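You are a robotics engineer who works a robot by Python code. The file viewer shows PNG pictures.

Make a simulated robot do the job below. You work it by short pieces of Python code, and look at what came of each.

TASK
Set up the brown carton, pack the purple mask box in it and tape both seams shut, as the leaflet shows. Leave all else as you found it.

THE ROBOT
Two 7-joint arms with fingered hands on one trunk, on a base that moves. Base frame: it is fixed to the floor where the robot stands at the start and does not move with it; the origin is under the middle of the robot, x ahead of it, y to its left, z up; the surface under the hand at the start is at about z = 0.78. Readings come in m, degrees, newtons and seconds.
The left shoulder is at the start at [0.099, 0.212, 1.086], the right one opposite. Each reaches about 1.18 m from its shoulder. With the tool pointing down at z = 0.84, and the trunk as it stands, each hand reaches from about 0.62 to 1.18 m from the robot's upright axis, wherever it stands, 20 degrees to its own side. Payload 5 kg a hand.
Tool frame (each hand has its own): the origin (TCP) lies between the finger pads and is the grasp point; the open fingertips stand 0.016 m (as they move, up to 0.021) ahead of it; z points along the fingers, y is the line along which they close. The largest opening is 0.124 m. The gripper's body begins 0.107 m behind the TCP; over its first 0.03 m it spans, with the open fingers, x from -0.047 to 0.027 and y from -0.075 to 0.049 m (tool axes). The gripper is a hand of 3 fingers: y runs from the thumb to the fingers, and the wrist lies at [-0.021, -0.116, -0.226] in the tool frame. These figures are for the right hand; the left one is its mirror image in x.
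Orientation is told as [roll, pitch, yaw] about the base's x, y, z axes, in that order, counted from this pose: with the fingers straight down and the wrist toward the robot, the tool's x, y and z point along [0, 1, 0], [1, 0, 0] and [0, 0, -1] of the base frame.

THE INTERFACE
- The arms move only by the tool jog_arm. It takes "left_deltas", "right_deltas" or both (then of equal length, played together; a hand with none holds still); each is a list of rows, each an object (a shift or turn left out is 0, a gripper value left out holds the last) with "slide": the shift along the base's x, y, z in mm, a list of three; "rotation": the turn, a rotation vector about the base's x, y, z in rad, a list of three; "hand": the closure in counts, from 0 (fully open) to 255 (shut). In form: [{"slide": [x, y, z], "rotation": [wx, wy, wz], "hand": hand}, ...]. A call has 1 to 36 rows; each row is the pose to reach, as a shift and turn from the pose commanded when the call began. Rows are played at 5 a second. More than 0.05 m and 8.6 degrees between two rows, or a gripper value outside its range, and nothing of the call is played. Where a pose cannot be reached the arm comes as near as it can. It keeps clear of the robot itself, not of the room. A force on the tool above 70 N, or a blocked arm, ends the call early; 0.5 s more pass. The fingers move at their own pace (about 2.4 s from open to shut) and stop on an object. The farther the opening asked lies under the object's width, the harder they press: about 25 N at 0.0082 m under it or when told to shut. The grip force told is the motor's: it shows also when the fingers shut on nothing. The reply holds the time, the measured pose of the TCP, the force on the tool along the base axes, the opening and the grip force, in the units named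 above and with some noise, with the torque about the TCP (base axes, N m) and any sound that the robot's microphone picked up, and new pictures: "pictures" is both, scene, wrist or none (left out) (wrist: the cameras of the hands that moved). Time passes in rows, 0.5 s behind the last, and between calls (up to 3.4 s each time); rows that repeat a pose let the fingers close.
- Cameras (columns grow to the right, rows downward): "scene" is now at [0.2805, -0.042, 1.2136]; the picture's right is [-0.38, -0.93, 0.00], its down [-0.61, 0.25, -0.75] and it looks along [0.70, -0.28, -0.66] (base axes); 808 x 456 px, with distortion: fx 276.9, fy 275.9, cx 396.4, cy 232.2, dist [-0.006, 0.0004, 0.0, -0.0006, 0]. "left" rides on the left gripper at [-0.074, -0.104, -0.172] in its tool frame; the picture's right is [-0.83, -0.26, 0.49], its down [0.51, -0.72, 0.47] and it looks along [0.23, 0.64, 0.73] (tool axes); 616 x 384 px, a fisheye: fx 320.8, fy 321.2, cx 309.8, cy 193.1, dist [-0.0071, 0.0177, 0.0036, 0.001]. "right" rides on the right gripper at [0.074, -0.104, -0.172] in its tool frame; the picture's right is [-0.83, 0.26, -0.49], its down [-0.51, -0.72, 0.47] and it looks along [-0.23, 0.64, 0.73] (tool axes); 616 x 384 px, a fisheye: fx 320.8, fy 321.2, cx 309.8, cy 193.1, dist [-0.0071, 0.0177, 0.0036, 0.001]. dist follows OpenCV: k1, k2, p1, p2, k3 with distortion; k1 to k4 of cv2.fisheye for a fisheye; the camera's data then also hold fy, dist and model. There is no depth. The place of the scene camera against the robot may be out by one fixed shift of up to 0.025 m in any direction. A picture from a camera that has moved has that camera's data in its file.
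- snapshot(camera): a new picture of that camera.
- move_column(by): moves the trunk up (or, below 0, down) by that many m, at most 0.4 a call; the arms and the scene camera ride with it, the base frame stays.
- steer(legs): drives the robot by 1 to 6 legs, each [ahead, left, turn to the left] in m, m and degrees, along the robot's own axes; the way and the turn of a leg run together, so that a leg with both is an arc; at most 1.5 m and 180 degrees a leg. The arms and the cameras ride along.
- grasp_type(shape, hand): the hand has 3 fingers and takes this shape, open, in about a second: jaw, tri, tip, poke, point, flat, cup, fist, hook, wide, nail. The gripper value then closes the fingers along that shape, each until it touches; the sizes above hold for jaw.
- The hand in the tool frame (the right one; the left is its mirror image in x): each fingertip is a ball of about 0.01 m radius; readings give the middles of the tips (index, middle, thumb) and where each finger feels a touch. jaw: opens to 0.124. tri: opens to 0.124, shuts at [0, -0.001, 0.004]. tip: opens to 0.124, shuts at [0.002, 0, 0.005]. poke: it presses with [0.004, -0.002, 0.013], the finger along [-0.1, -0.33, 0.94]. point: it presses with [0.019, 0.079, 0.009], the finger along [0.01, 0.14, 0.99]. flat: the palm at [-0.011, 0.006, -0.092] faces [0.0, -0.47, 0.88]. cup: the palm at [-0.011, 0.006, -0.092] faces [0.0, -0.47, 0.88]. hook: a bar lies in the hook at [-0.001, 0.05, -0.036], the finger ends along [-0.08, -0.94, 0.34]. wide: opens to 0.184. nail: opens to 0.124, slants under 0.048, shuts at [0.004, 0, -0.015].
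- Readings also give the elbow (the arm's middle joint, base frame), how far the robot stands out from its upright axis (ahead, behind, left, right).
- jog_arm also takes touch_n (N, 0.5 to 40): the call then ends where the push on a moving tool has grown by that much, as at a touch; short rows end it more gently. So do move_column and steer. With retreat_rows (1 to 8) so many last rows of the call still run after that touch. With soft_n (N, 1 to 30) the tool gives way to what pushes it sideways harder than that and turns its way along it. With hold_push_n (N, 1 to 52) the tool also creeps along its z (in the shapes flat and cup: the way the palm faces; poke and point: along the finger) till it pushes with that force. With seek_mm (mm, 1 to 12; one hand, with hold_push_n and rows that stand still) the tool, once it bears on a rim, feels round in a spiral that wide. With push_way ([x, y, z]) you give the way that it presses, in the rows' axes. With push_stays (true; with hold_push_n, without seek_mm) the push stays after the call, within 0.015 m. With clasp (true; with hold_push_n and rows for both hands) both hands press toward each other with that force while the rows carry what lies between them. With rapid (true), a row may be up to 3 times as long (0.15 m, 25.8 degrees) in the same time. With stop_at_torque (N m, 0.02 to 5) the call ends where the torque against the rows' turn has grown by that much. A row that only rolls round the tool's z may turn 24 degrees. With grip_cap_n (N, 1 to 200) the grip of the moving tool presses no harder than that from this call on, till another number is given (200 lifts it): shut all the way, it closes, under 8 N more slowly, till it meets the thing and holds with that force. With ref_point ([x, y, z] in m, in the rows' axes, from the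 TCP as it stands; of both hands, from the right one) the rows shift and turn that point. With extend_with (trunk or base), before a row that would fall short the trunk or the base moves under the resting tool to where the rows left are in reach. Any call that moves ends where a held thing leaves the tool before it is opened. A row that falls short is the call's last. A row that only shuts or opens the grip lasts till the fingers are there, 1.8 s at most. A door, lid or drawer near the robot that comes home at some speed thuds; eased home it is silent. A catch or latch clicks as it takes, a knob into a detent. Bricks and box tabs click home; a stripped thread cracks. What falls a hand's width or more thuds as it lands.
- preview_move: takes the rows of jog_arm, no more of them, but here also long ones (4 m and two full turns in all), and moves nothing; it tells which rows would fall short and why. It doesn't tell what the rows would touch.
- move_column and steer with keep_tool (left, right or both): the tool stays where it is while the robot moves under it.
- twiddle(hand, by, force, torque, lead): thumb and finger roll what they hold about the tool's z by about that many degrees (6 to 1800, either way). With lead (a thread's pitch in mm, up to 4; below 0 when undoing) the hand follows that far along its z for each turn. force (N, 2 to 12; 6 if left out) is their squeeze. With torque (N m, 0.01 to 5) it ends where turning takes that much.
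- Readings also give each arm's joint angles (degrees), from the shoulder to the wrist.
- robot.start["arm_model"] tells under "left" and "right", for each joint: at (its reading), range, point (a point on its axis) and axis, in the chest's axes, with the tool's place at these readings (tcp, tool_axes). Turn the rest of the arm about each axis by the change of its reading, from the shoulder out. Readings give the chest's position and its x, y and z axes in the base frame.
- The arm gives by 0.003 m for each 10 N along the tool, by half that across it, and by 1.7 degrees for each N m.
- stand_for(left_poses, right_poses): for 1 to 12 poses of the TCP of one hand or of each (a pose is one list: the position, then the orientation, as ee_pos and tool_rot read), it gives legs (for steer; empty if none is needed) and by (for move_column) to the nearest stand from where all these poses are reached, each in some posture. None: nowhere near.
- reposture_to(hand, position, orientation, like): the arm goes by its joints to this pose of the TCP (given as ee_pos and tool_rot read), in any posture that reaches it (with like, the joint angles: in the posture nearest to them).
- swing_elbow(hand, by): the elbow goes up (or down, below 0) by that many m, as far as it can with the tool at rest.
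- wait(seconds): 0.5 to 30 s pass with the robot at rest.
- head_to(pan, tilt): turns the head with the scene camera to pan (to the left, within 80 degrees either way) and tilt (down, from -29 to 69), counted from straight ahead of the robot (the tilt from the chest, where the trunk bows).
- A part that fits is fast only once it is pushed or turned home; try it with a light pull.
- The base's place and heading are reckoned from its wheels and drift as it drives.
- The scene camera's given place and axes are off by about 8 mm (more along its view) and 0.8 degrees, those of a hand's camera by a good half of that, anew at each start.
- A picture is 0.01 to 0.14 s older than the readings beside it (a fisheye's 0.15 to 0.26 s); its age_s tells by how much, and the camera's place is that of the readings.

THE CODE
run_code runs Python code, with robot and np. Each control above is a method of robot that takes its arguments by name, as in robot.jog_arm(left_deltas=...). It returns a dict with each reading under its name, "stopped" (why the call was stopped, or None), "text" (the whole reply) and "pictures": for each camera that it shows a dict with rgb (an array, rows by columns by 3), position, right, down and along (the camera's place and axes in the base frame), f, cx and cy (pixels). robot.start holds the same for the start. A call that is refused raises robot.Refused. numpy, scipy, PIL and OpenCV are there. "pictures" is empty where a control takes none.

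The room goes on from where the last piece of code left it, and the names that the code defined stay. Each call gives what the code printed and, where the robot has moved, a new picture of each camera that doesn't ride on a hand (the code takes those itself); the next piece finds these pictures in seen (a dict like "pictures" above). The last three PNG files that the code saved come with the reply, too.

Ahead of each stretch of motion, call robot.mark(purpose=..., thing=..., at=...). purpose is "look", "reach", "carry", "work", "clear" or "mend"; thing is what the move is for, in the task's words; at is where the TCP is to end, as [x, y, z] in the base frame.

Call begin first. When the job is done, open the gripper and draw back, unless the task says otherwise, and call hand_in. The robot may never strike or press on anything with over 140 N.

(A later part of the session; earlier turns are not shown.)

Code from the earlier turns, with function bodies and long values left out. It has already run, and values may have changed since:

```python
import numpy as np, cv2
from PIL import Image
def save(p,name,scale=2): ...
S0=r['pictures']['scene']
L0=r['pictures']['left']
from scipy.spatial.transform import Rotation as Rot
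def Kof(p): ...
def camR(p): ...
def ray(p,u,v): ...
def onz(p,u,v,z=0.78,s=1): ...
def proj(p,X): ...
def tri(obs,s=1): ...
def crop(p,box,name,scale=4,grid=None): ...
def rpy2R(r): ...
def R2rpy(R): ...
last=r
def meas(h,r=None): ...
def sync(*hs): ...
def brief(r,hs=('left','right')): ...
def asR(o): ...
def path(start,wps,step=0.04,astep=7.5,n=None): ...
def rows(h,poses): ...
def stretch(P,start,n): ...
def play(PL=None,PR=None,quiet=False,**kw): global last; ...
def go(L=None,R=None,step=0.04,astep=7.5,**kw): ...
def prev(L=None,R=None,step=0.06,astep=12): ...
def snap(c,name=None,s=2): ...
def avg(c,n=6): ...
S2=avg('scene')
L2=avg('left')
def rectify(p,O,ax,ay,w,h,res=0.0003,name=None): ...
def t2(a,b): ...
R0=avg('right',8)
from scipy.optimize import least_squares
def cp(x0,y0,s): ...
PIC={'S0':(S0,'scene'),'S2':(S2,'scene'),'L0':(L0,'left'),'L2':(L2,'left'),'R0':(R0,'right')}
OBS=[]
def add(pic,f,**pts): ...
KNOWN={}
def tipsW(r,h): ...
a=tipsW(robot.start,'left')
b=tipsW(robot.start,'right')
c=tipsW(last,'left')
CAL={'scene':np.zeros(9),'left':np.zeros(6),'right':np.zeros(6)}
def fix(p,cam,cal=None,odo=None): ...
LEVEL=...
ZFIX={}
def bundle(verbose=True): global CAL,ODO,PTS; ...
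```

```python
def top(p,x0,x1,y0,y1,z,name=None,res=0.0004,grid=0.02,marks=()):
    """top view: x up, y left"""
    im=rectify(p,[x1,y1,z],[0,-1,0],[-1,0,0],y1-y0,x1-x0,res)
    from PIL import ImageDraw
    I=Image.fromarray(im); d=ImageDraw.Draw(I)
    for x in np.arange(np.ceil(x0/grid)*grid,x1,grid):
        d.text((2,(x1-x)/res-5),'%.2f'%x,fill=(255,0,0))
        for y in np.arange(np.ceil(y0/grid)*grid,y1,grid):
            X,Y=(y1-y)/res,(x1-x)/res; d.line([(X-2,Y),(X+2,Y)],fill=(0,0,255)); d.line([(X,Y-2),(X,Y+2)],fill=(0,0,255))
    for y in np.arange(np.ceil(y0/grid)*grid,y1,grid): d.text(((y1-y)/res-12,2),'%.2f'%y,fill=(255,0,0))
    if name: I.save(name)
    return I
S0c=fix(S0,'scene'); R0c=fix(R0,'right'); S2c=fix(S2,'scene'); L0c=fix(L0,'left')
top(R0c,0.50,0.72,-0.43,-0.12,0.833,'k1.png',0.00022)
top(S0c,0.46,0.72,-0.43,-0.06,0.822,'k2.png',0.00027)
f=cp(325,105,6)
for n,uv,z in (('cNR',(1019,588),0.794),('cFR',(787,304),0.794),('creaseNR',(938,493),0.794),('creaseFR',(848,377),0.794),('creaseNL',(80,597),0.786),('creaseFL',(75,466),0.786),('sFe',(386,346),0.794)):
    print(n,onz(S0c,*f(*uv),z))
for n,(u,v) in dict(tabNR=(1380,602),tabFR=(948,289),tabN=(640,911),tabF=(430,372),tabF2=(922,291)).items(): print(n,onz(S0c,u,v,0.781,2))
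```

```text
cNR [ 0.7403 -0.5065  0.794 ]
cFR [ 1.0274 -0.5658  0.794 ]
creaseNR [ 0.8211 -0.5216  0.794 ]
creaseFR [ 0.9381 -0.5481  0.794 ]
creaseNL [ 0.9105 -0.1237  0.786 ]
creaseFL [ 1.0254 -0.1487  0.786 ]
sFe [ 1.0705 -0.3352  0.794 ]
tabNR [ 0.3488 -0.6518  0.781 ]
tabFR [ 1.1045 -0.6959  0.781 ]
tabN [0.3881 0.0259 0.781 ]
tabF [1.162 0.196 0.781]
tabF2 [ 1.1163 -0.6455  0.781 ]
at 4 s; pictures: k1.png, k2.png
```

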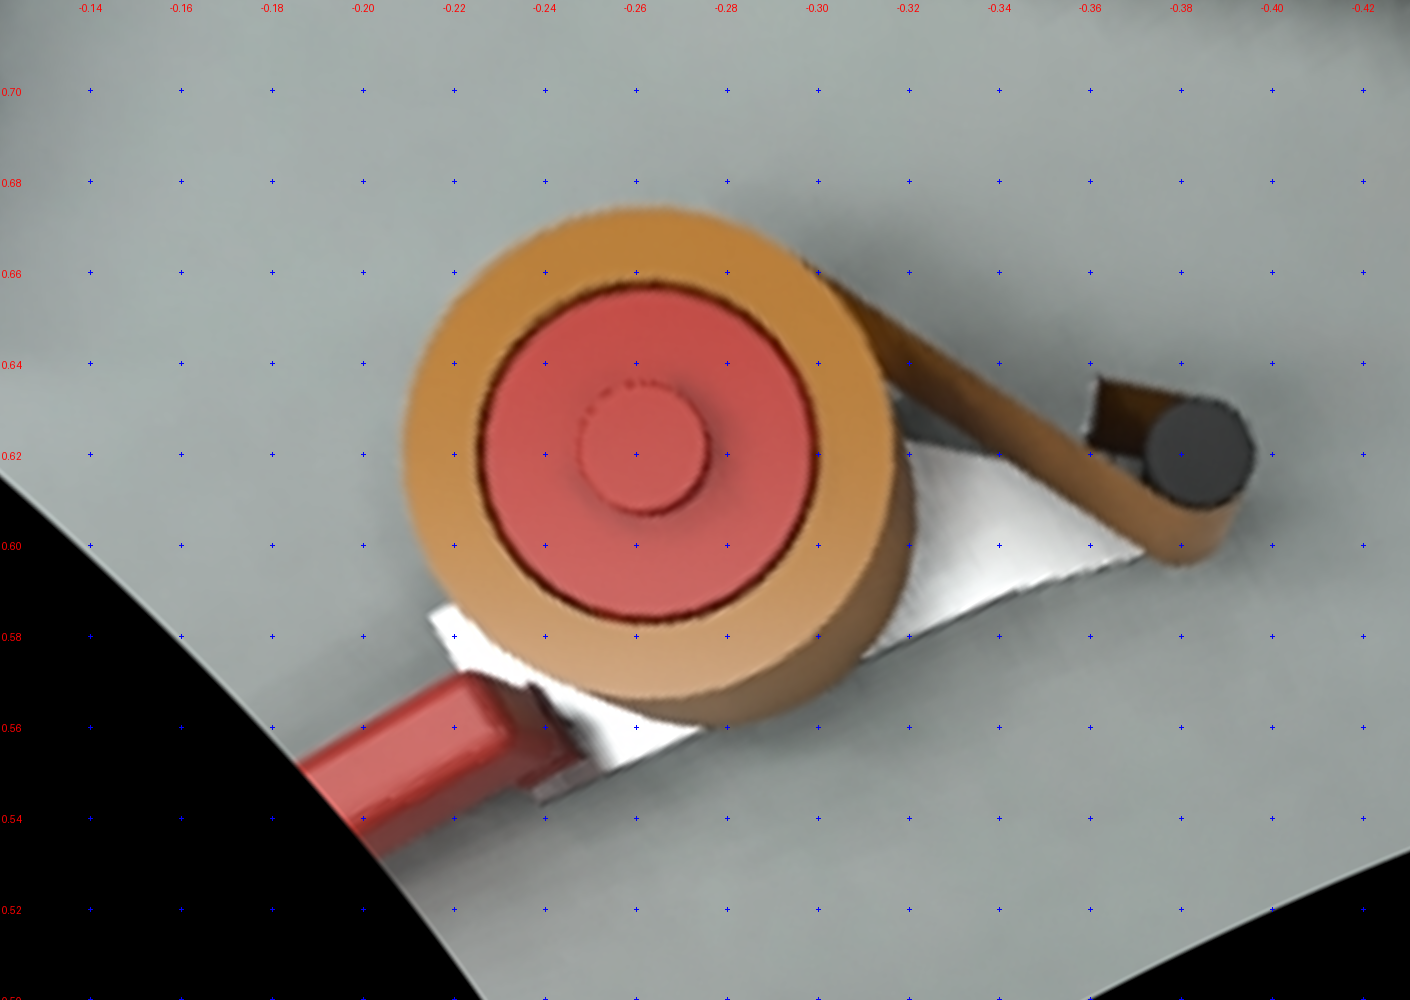

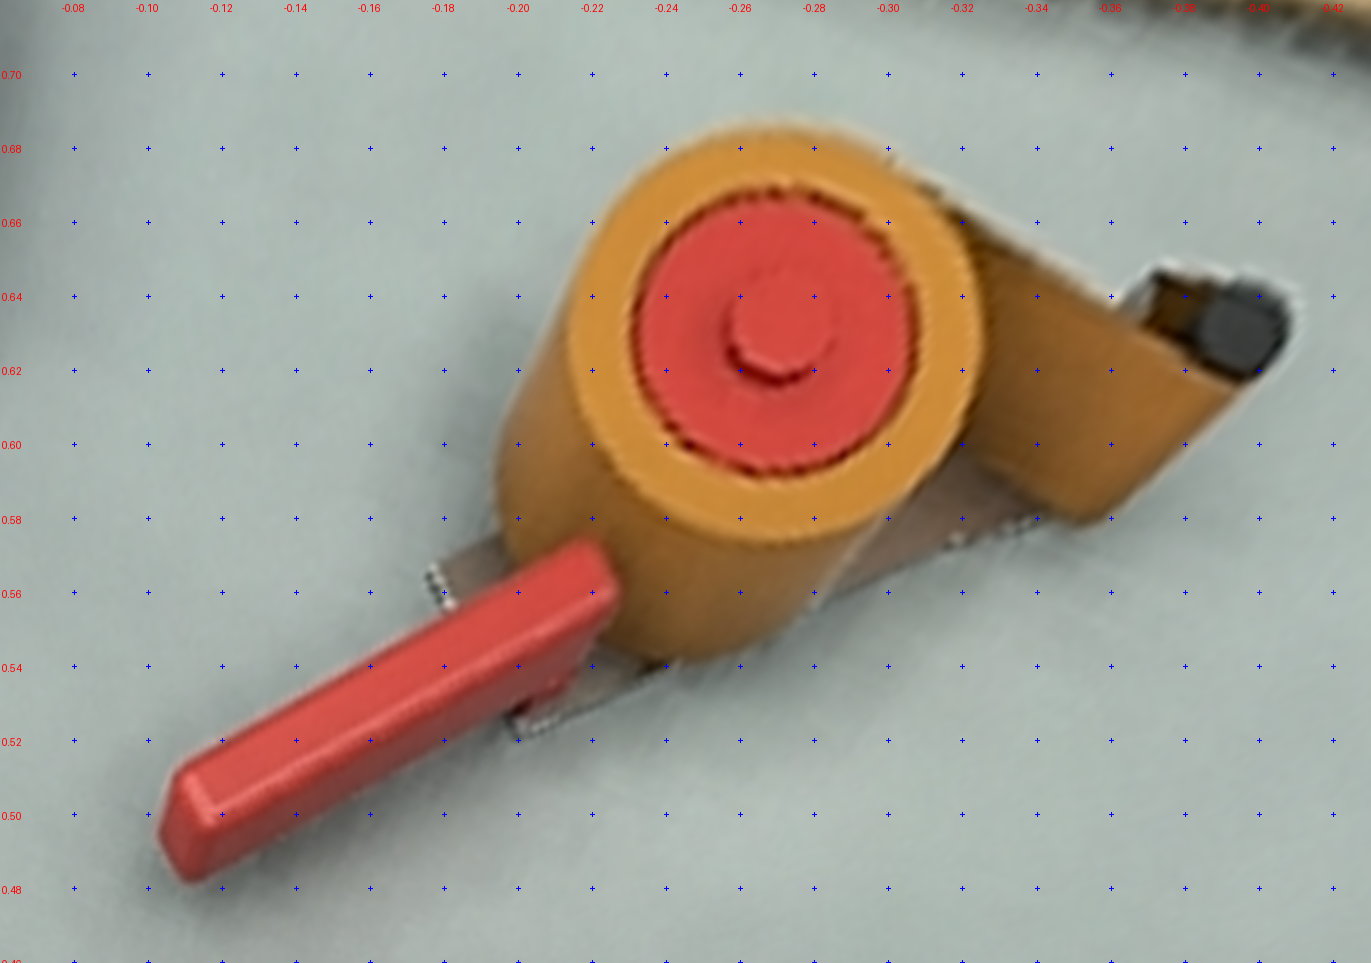

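```python
robot.mark(purpose='reach',thing='brown carton',at=[0.63,-0.82,0.95])
r=robot.steer(legs=[[0,-0.40,0]]); last=r; brief(r); print(r['robot x, y, heading'])
r=robot.head_to(pan=0,tilt=38); last=r; sync()
S3=avg('scene'); save(S3,'s3.png'); L3=avg('left'); save(L3,'l3.png'); R3=avg('right'); save(R3,'r3.png')
print(r['robot x, y, heading'],S3['position'])
```

```text
t 7.9 stopped: None
  left [0.6026, 0.0708, 0.9984] [0.0, -20.0, 0.1] F [-0.8, -0.4, -0.4] T [0.05, 0.02, 0.04] gap 0.1237 gf 0.0 q [87.0, 109.5, -46.1, 133.6, 64.1, -39.5, 48.8] el [0.0118, 0.2744, 1.1915]
  right [0.6274, -0.8251, 0.9493] [0.1, 0.0, -0.3] F [-0.6, -0.9, -0.5] T [0.01, 0.03, -0.01] gap 0.1236 gf 0.0 q [35.2, 123.5, -7.1, 126.1, 84.6, -35.4, 48.8] el [0.1378, -1.0115, 1.349]
[0.0037, -0.3962, -0.1]
[0.0037, -0.396, -0.1] [ 0.2936 -0.3992  1.2208]
at 9 s; pictures: scene, s3.png, l3.png, r3.png
```

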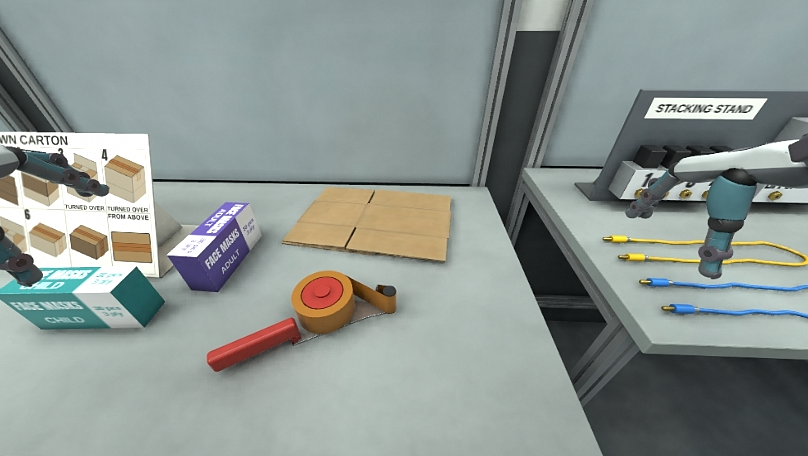

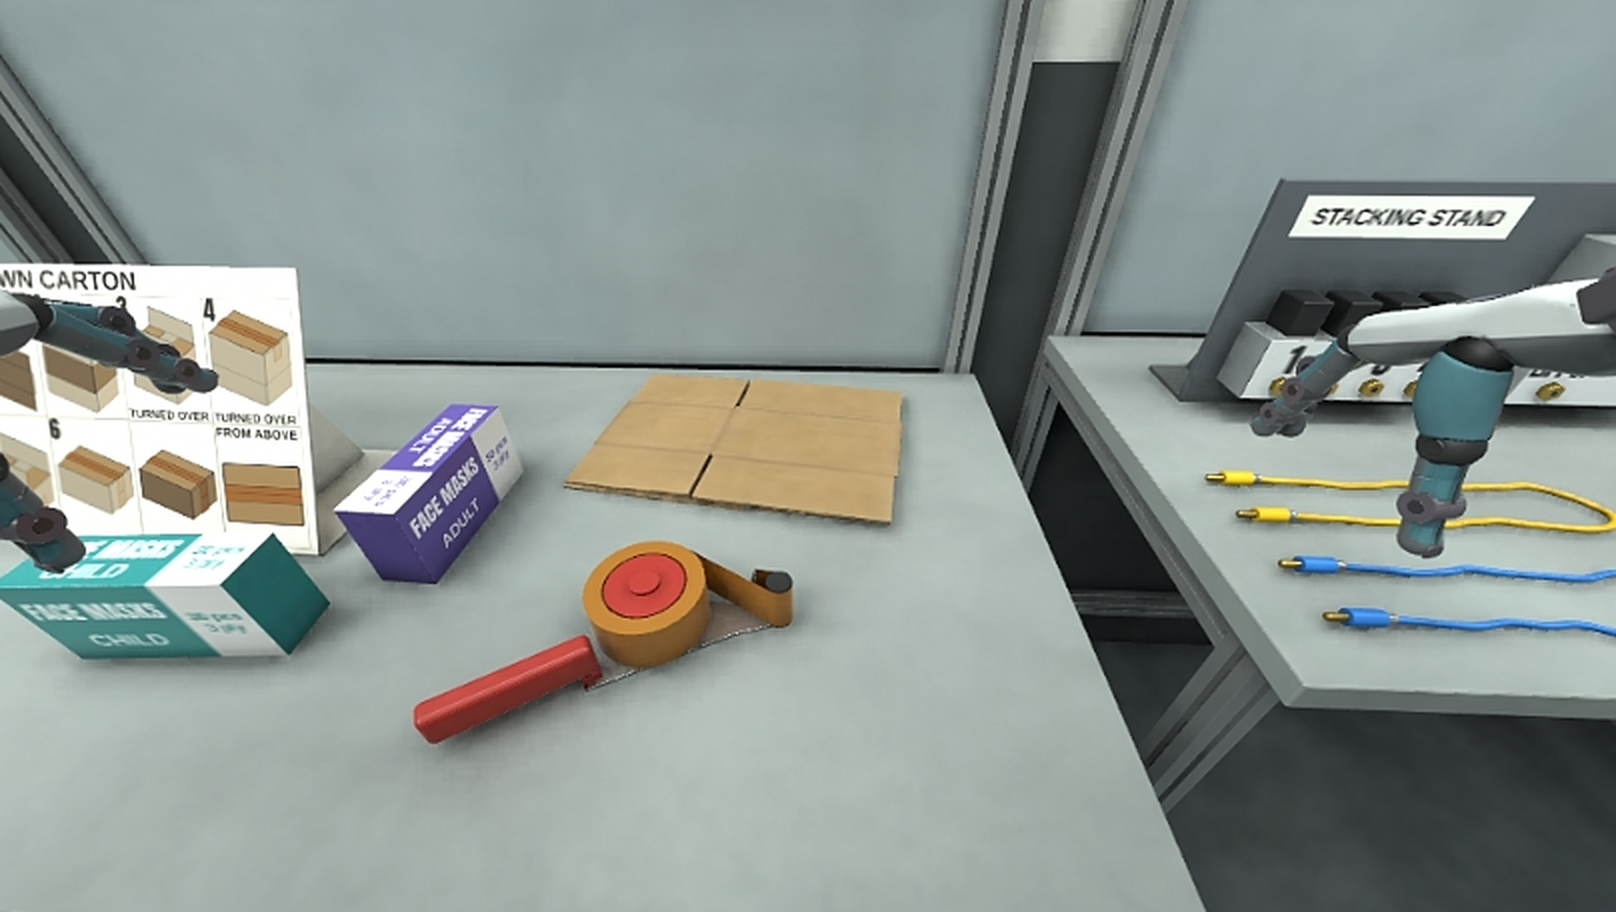

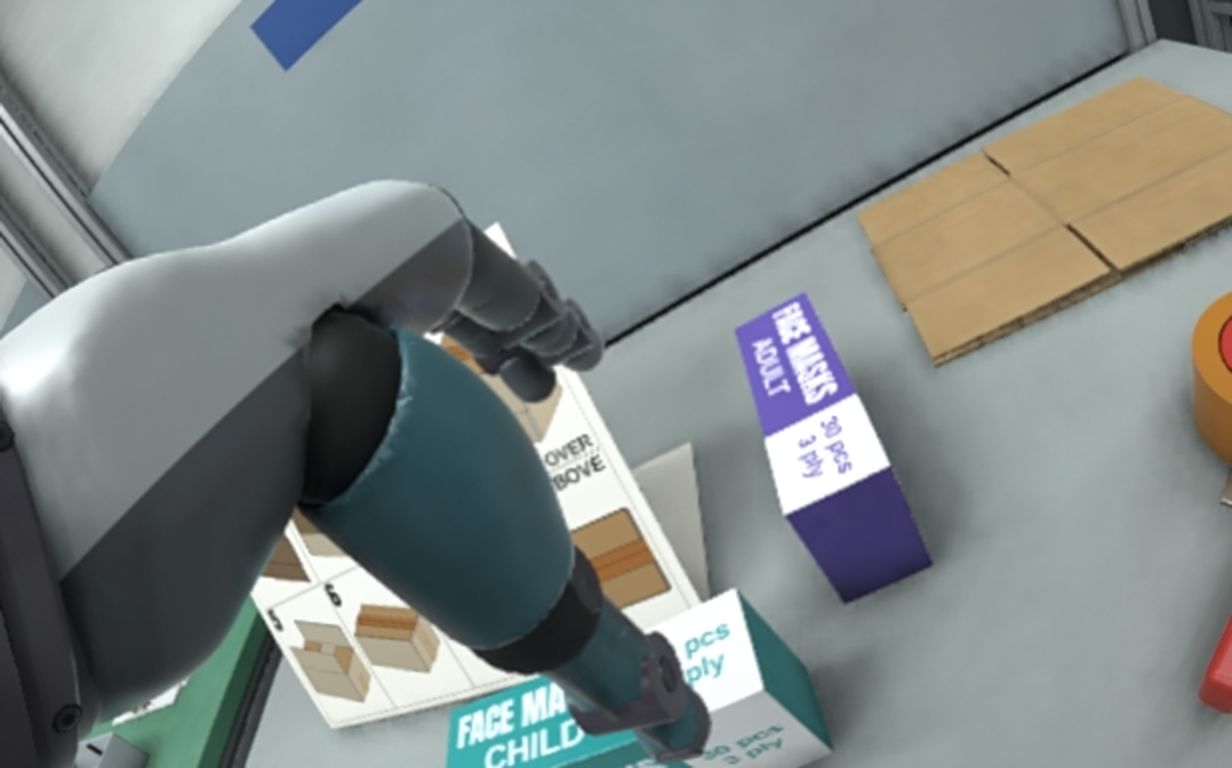

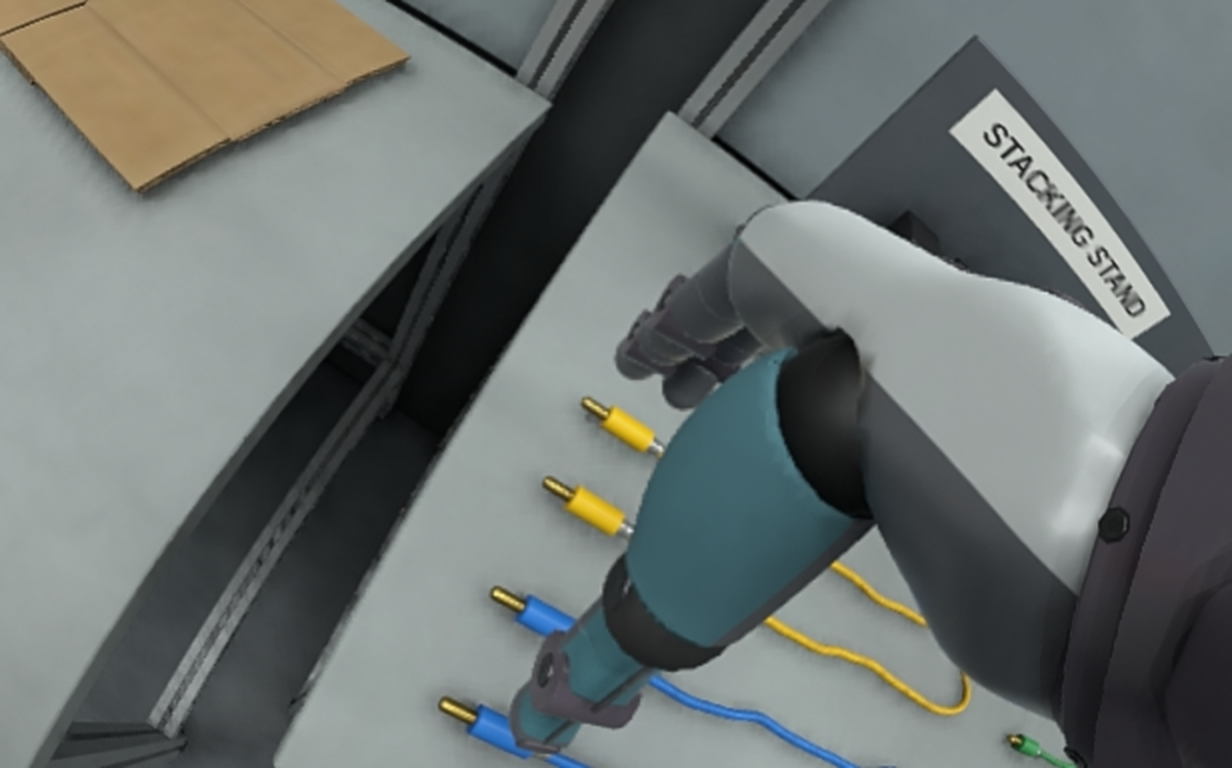

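```python
crop(S3,(95,175,345,385),'k1.png',5.5,20)
crop(S3,(270,170,510,345),'k2.png',6,20)
crop(R3,(0,0,290,110),'k3.png',5,20)
```

```text
at 9 s; pictures: k1.png, k2.png, k3.png
```

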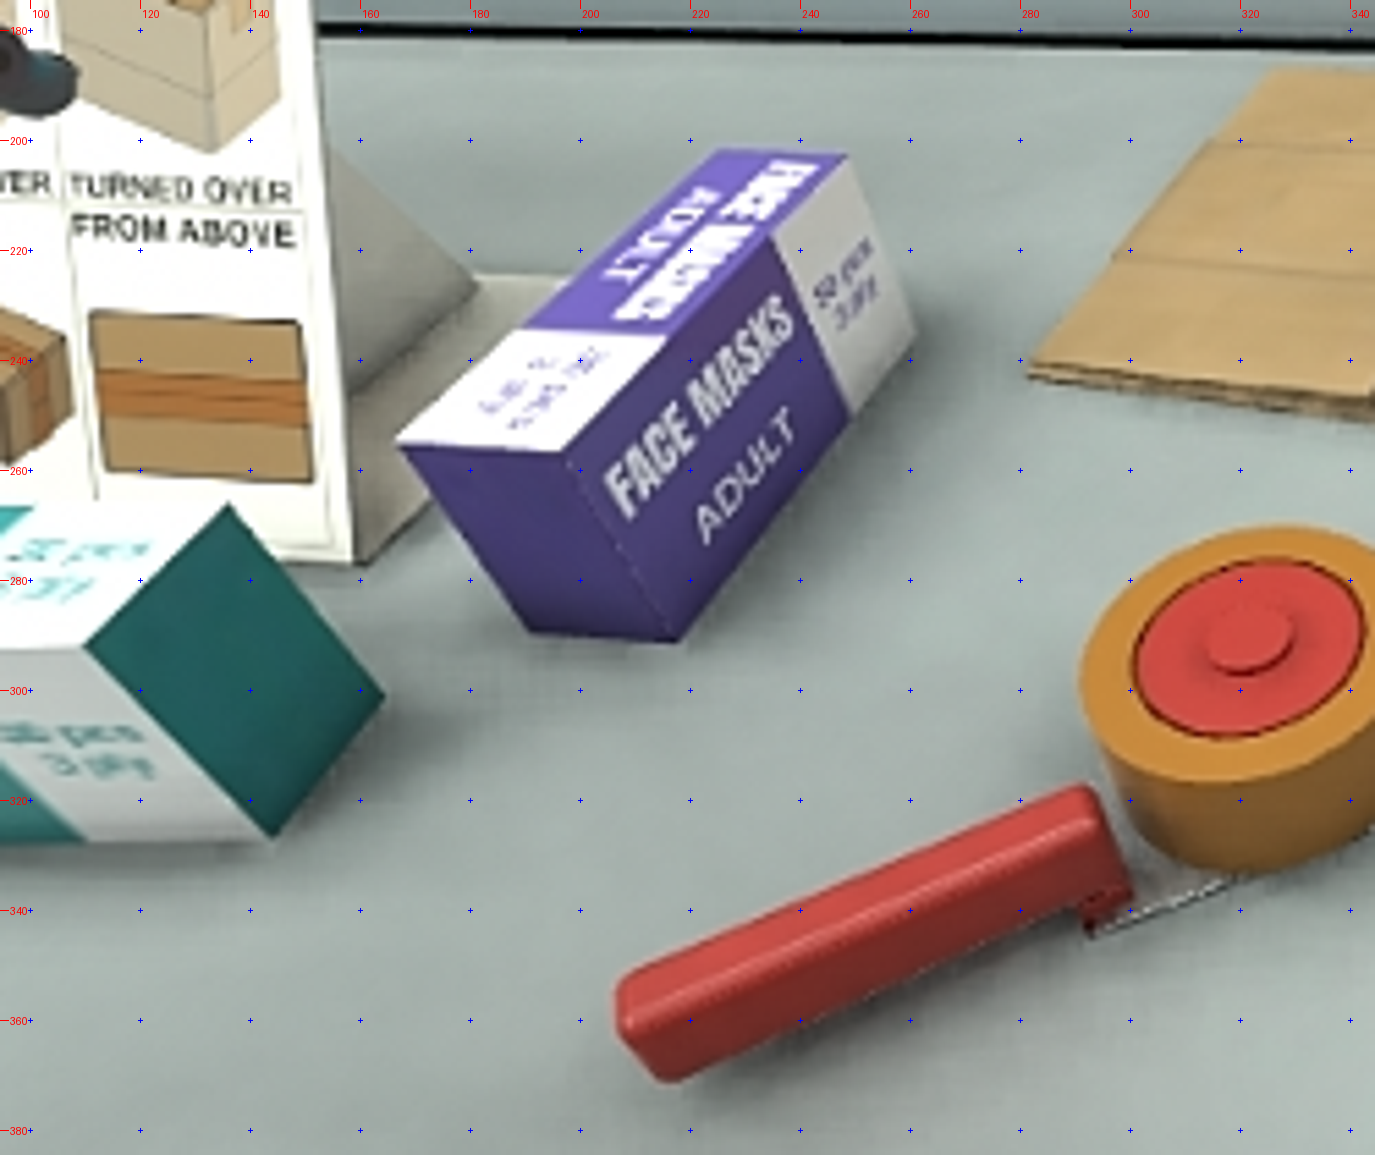

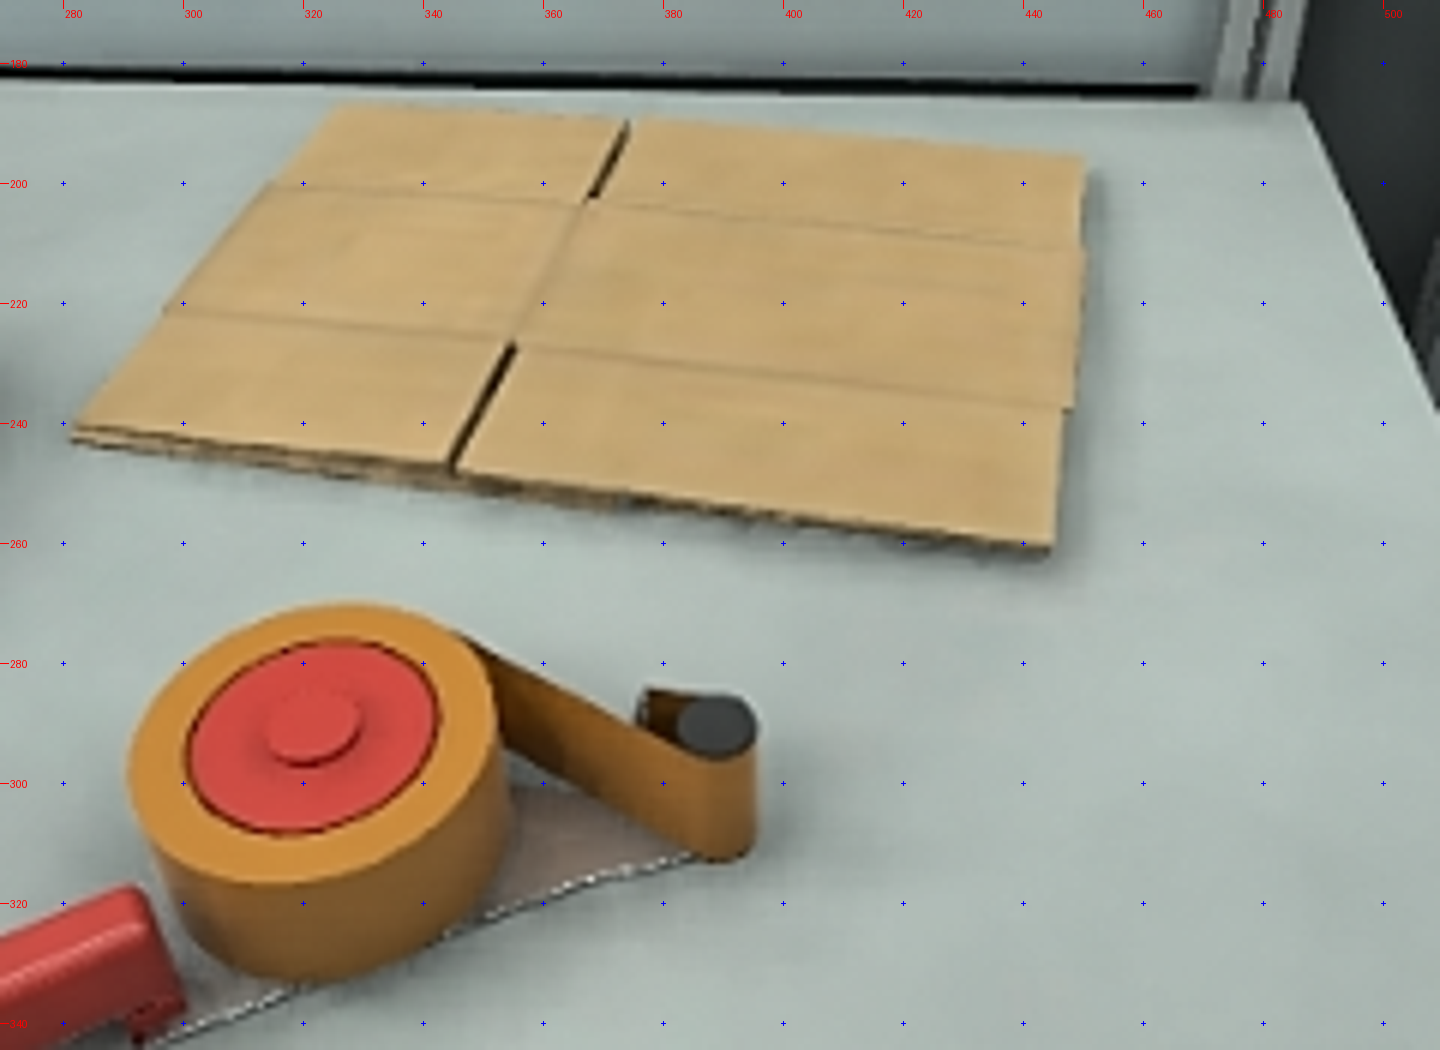

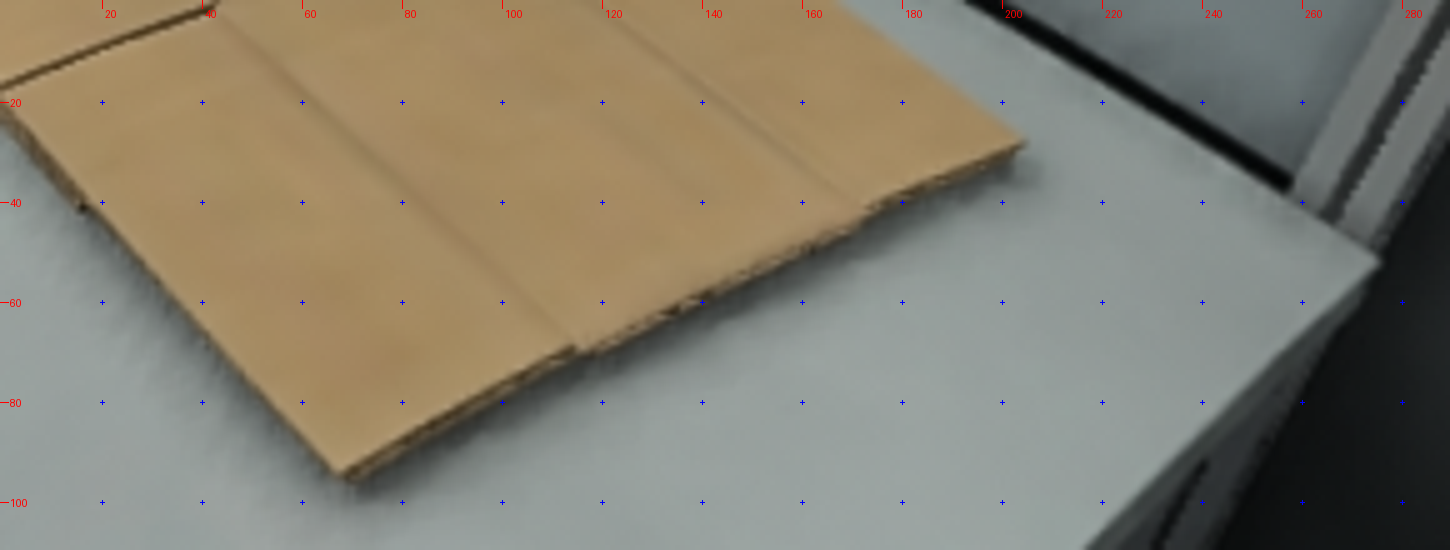

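```python
PIC.update(S3=(S3,'scene',1),L3=(L3,'left',1),R3=(R3,'right',1))
add('S3',cp(95,175,5.5),pTnl=(395,444),pTnr=(560,452),pTfl=(719,148),pTfr=(850,154),pBnl=(528,632),pBnr=(680,644),pWl=(521,329),pWr=(667,336),tTnr=(84,646),tTfr=(229,502),tBnr=(273,840),lfTR=(301,321),lfBR=(314,483),lfTL=(89,310),lfBL=(107,470),plB=(1089,939))
add('S3',cp(270,170,6),cNL=(75,424),cNLb=(69,440),cFL=(336,102),sN=(512,343),sF=(592,201),sNe=(453,465),cNR=(1054,544),cFR=(1086,156),hub=(314,724),rol=(717,726),tabFR=(1303,102),crNR=(1075,406),crFR=(1087,251))
add('R3',cp(0,0,5),cNR=(339,472),cFR=(1026,143),tabFR=(1381,262),crNR=(590,348),crFR=(868,210))
add('S0',cp(325,105,6),tabFR=(897,235),crNR=(940,493),crFR=(850,377))
add('L3',cp(0,0,2),pTnl=(785,515),pTnr=(890,467),pTfl=(735,328),pTfr=(805,292),pBnl=(844,603),pBnr=(932,566),cFL=(857,213),cFR=(1139,76),sN=(1068,225),tTfr=(736,589),tabFR=(1162,39))
LEVEL['tab'].append('tabFR')
bundle()
def now(P):  # first frame -> present odometry frame
    o=ODO[-1]; return Rot.from_rotvec([0,0,-o[2]]).apply(np.array(P)-[o[0],o[1],0])
for k in ('cNL','cFL','cNR','cFR','crNR','crFR','hub','rol','pTnl','pTnr','pTfr','pTfl','tabFR'): print(k,now(PTS[k]))
AM=robot.start['arm_model']
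def chest(r=None):
    r=r or last; return np.array(r['chest position']),np.array(r['chest axes']).T
def fk(h,q,ch=None,pts=False):
    m=AM[h]; R=np.eye(3); t=np.zeros(3); J=[]; A=[]
    for i in range(7):
        p=np.array(m['point'][i]); a=np.array(m['axis'][i]); a=a/np.linalg.norm(a)
        J.append(R@p+t); A.append(R@a)
        Ri=Rot.from_rotvec(a*np.radians(q[i]-m['at'][i])).as_matrix()
        t=R@(p-Ri@p)+t; R=R@Ri
    c,C=ch or chest()
    P=c+C@(R@np.array(m['tcp'])+t); Rt=C@R@np.array(m['tool_axes']).T
    if pts: return P,Rt,np.array([c+C@j for j in J]),np.array([C@a for a in A])
    return P,Rt
for h in('left','right'):
    P,Rt,J,A=fk(h,last[h+'_joint angles'],pts=True); print(P,R2rpy(Rt),last[h+'_ee_pos'],J[3],last[h+'_elbow'],J[5])
```

```text
{'scene': array([-0.0039, -0.0005,  0.0024,  0.0089,  0.0013,  0.0108, -0.0061,  0.005 ,  0.0022]), 'left': array([ 0.    ,  0.0039,  0.0058, -0.0008,  0.0031, -0.0018]), 'right': array([ 0.0054, -0.0009, -0.0083, -0.0058,  0.0075,  0.0041])} [[-0.0039 -0.0063  0.0036]] cost 60.60125315598238 369
[('S0', 'lm0', array([-0.1,  1.2])), ('S2', 'li2', array([-0.6,  1. ])), ('L0', 'lm0', array([0.7, 1. ])), ('L2', 'cFL', array([ 2.1, -1.7])), ('L3', 'cFL', array([-0.8,  1. ])), ('R3', 'crFR', array([-0.2,  1.1]))]
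cFL [ 1.1058 -0.1685  0.7876]
cFR [ 1.0283 -0.5654  0.7947]
cNL [ 0.826  -0.1114  0.7876]
cNLb [ 0.8217 -0.11    0.7815]
cNR [ 0.7406 -0.5058  0.795 ]
crFR [ 0.942  -0.5512  0.7948]
crNR [ 0.8263 -0.5268  0.7924]
hub [ 0.6194 -0.2621  0.8377]
lfBL [0.7333 0.2195 0.8122]
lfBR [0.7253 0.1309 0.8118]
lfS [0.9005 0.0996 0.7815]
lfTL [0.7648 0.2166 0.8677]
lfTR [0.7571 0.1281 0.867 ]
pBnl [0.674  0.0315 0.7812]
pBnr [ 0.6681 -0.0279  0.7808]
pTfl [0.8649 0.0125 0.8788]
pTfr [ 0.8587 -0.0471  0.8789]
pTnl [0.6737 0.0313 0.879 ]
pTnr [ 0.6675 -0.0277  0.8789]
pWl [0.7362 0.0258 0.8789]
pWr [ 0.7285 -0.0342  0.8797]
plA [ 0.5949 -0.1898  0.784 ]
plB [ 0.5461 -0.2173  0.7814]
rol [ 0.6186 -0.3828  0.8354]
sF [ 0.988  -0.3148  0.7943]
sN [ 0.8704 -0.2903  0.7943]
sNe [ 0.7897 -0.2737  0.7943]
tBnl [0.584  0.2554 0.7809]
tBnr [0.5854 0.0664 0.7808]
tTfl [0.6438 0.2566 0.8786]
tTfr [0.6455 0.0672 0.8787]
tTnl [0.584 0.256 0.879]
tTnr [0.5856 0.0669 0.8783]
tWb [0.5842 0.1266 0.7812]
tWf [0.6449 0.1284 0.8786]
tWn [0.5847 0.1273 0.8789]
tabFR [ 1.1077 -0.701   0.7813]
cNL [ 0.8295 -0.108   0.7876]
cFL [ 1.1091 -0.1661  0.7876]
cNR [ 0.7427 -0.5021  0.795 ]
cFR [ 1.0302 -0.5627  0.7947]
crNR [ 0.8283 -0.5234  0.7924]
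crFR [ 0.9439 -0.5483  0.7948]
hub [ 0.6223 -0.258   0.8377]
rol [ 0.6211 -0.3787  0.8354]
pTnl [0.6777 0.0352 0.879 ]
pTnr [ 0.6713 -0.0238  0.8789]
pTfr [ 0.8624 -0.0439  0.8789]
pTfl [0.8688 0.0157 0.8788]
tabFR [ 1.1091 -0.6986  0.7813]
[0.6038 0.0702 0.9986] [ -0.2059 -20.0893   0.0429] [0.6037, 0.0702, 0.998] [0.0137 0.2735 1.1915] [0.0118, 0.2744, 1.1915] [0.4175 0.0923 1.1706]
[ 0.627  -0.8251  0.9489] [-0.061  -0.0189 -0.2533] [0.6257, -0.8242, 0.949] [ 0.1381 -1.0109  1.3473] [0.1378, -1.0115, 1.349] [ 0.511  -0.8456  1.1744]
at 9 s; pictures: none, as the robot has not moved
```

```python
ZT=0.781
robot.mark(purpose='reach',thing='brown carton',at=[0.89,-0.11,0.80])
r=robot.grasp_type(shape='point',hand='left'); last=r; brief(r,('left',)); print(r['left_fingertips'])
def Rz(d): return Rot.from_euler('z',d,degrees=True).as_matrix()
def Rax(a,d): a=np.array(a,float); return Rot.from_rotvec(a/np.linalg.norm(a)*np.radians(d)).as_matrix()
Z=np.array([0,0,1.])
A_=np.array([0.9783,-0.207,0]); E1=np.array([-0.207,-0.9783,0])
EL=np.array([0.970,-0.134,ZT]); ER=np.array([0.8861,-0.5358,ZT])
def tp(tip,R,t): return np.array(tip)-R@np.array(t)
tiL=np.array(r['left_fingertips'][0]); thR=np.array(r['right_fingertips'][2])
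def RLs(lean,yaw): return Rax(A_,-lean)@rpy2R([0,-5,yaw])
RRs=Rax(A_,13)@rpy2R([0,0,78.1])
print(RLs(10,5)[:,2],RRs[:,2],RRs[:,1])
Rl=RLs(5,5)
tL=EL-E1*0.022+Z*0.011; tR=ER+E1*0.028+Z*0.011
WL=[(tp(tL+Z*0.16-A_*0.06,Rl,tiL),Rl),(tp(tL+Z*0.03,Rl,tiL),Rl)]
WR=[(tp(tR+Z*0.09+E1*0.01,RRs,thR),RRs),(tp(tR+Z*0.03,RRs,thR),RRs)]
print(WL[-1][0],WR[-1][0])
_=prev(L=WL,R=WR)
```

```text
t 10.8 stopped: None
  left [0.6036, 0.0702, 0.998] [-0.1, -20.0, 0.1] F [0.6, 0.2, -0.2] T [-0.02, -0.03, 0.02] gap 0.0 gf 0.1 q [87.0, 109.6, -46.1, 133.6, 64.1, -39.5, 48.8] el [0.0153, 0.2741, 1.1925]
[[-0.0178, 0.0774, 0.0019], [0.0146, -0.0091, -0.0657], [-0.0225, 0.0406, -0.0315]]
[ 0.0509 -0.162  -0.9855] [ 0.0466  0.2201 -0.9744] [0.2009 0.9534 0.225 ]
[ 0.8959 -0.1019  0.8176] [ 0.8939 -0.4943  0.8398]
every row is in reach
left fingertips at the last pose, as now bent (base frame): [[0.974, -0.112, 0.822], [0.881, -0.083, 0.882], [0.935, -0.118, 0.854]]
right fingertips at the last pose, as now bent (base frame): [[0.901, -0.425, 0.852], [0.925, -0.429, 0.851], [0.881, -0.563, 0.822]]
at 11 s; pictures: scene
```

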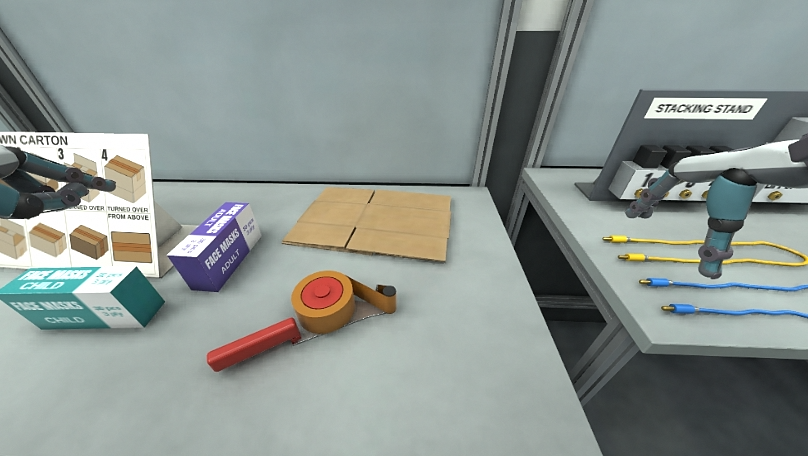

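```python
sync()
robot.mark(purpose='reach',thing='brown carton',at=list(WR[-1][0]))
r=go(L=WL,R=WR,step=0.035,astep=7,pictures='wrist')
def views(tag,cams=('scene','left','right'),s=2):
    o={}
    for c in cams:
        p=snap(c); o[c]=fix(p,c); o[c]['raw']=p; save(p,f'{c[0]}_{tag}.png',s)
    return o
V=views('a')
```

```text
t 14.6 stopped: None
  left [0.895, -0.1023, 0.8189] [-4.9, -3.5, 5.2] F [0.6, 0.4, -0.1] T [-0.01, 0.01, 0.04] gap 0.0 gf 0.0 q [92.5, 48.1, -47.9, 95.2, 45.7, -72.8, 42.8] el [0.3962, 0.1496, 0.9181]
  right [0.8953, -0.4957, 0.84] [0.1, -12.9, 77.8] F [-0.7, -0.6, 0.6] T [-0.02, 0.0, 0.0] gap 0.1237 gf 0.0 q [-49.2, 143.1, 74.7, 72.1, 142.7, -48.9, -65.6] el [0.5008, -0.87, 1.1112]
  > left joints allow a turn about the tool's z of: [190.0, -140.0]
  > right joints allow a turn about the tool's z of: [40.0, -10.0]
at 15 s; pictures: scene, s_a.png, l_a.png, r_a.png
```

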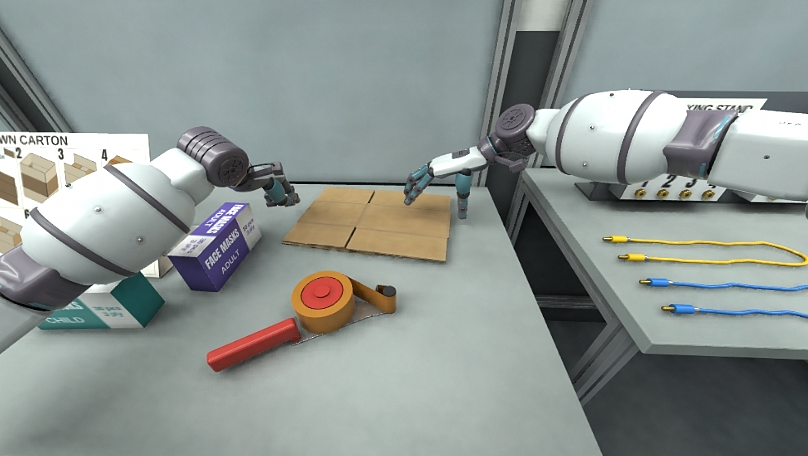

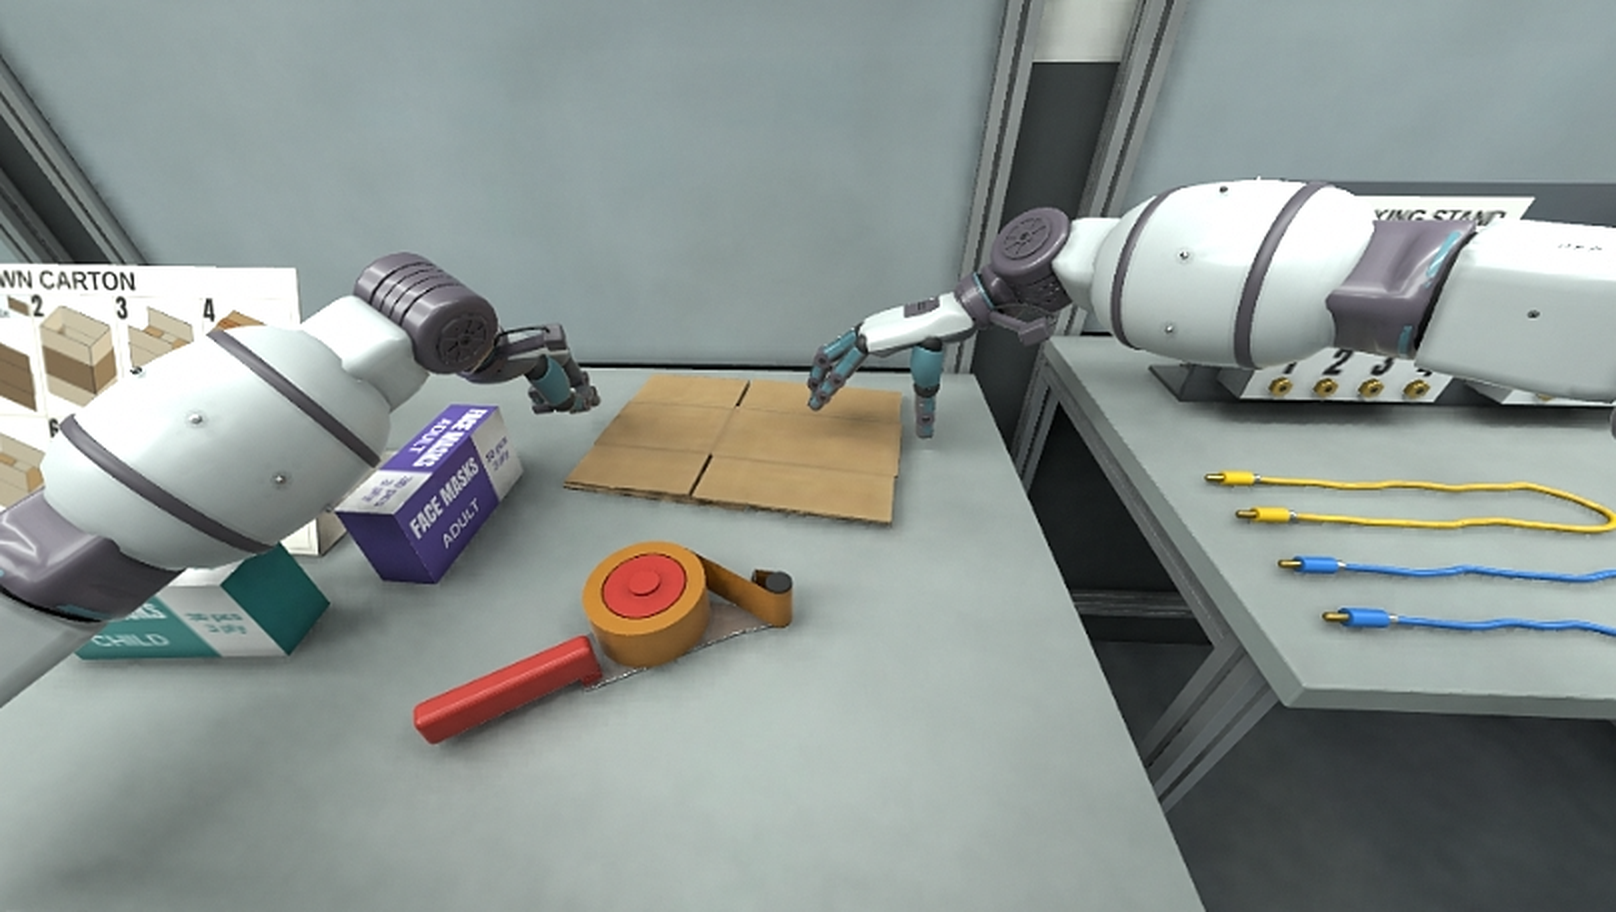

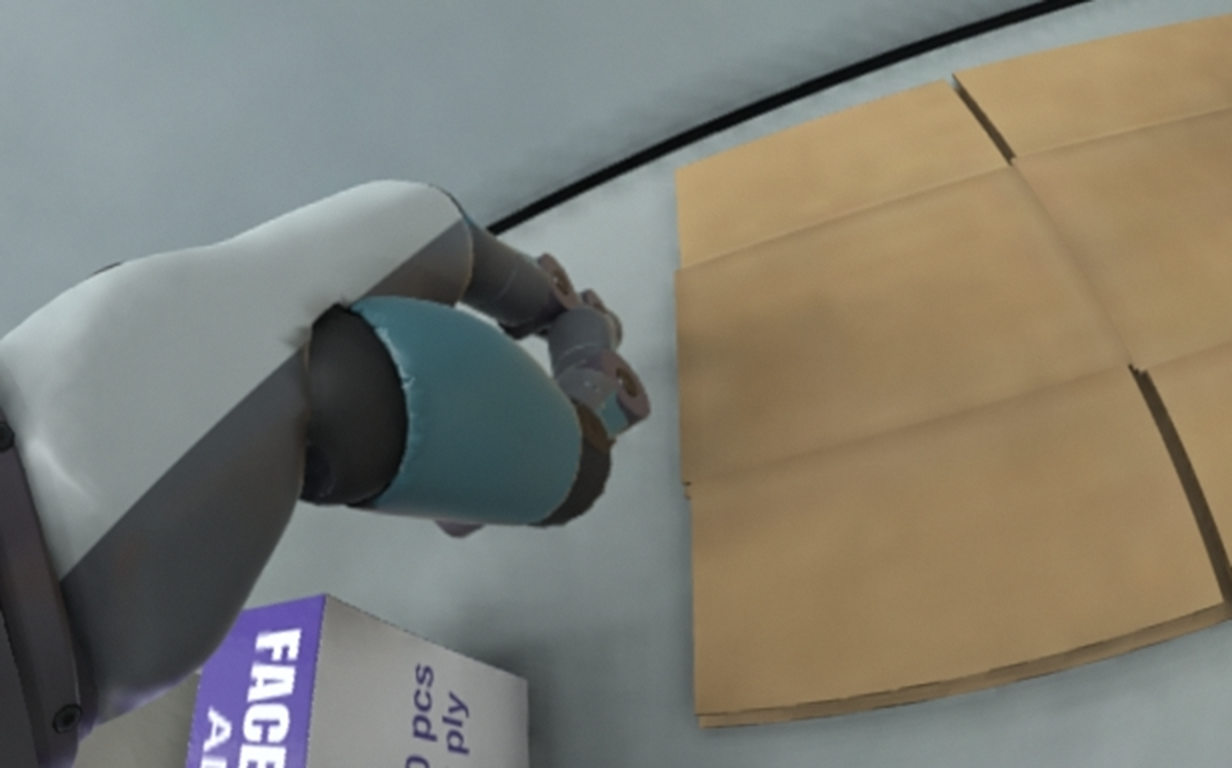

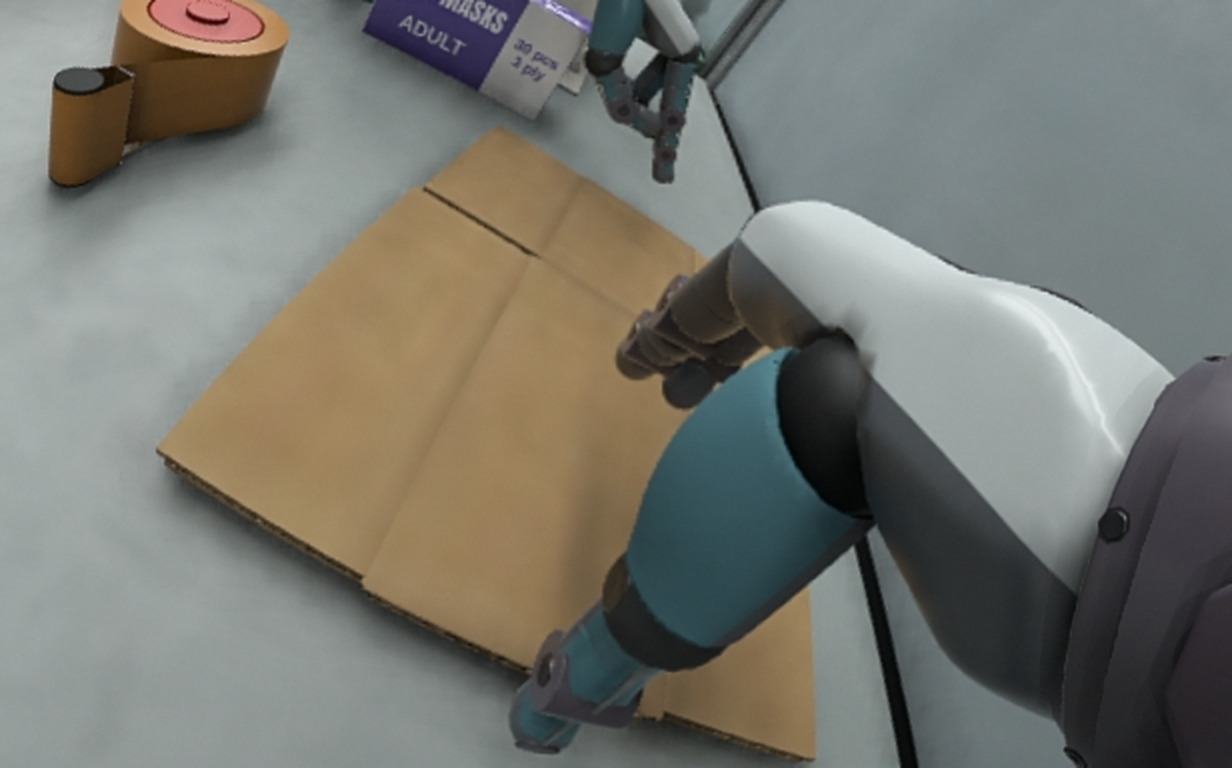

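```python
robot.mark(purpose='reach',thing='brown carton',at=[0.896,-0.102,0.79])
r=robot.swing_elbow(hand='left',by=0.2); last=r; brief(r,('left',))
f=cp(0,0,2)
for n,c,uv,z in (('L crN','left',(683,482),0.787),('L crF','left',(674,271),0.787),('R crN','right',(364,583),0.795),('R crF','right',(662,712),0.795),('R cNR','right',(157,450),0.795),('R cFR','right',(815,757),0.795)):
    P=onz(V[c],*f(*uv),z); print(n,P,(P-EL)@E1,(P-EL)@A_,(P-ER)@E1,(P-ER)@A_)
```

```text
t 17.1 stopped: None
  left [0.8966, -0.1006, 0.8179] [-4.9, -3.5, 5.2] F [1.4, 0.4, -0.1] T [0.01, -0.01, -0.03] gap 0.0 gf 0.0 q [134.6, 53.9, -108.6, 95.0, 61.0, -49.3, 62.4] el [0.4092, 0.1765, 1.126]
L crN [ 0.9135 -0.1215  0.787 ] -0.0004914824887306856 -0.057863448042146055 -0.4109397224887307 -0.058956678042146084
L crF [ 1.0255 -0.1443  0.787 ] -0.0014292592525349875 0.056447621284290844 -0.41187749925253503 0.055354391284290795
R crN [ 0.8245 -0.5246  0.795 ] 0.41224384920510176 -0.06143841218009309 0.0017956092051017668 -0.06253164218009312
R crF [ 0.9429 -0.548   0.795 ] 0.41059183297281354 0.059170922141208684 0.0001435929728135154 0.05807769214120865
R cNR [ 0.7425 -0.505   0.795 ] 0.4100632193710676 -0.1457776995737317 -0.0003850206289324045 -0.14687092957373174
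R cFR [ 1.0268 -0.5633  0.795 ] 0.40824696275186934 0.1444717408256138 -0.0022012772481306724 0.1433785108256138
at 17 s; pictures: scene
```

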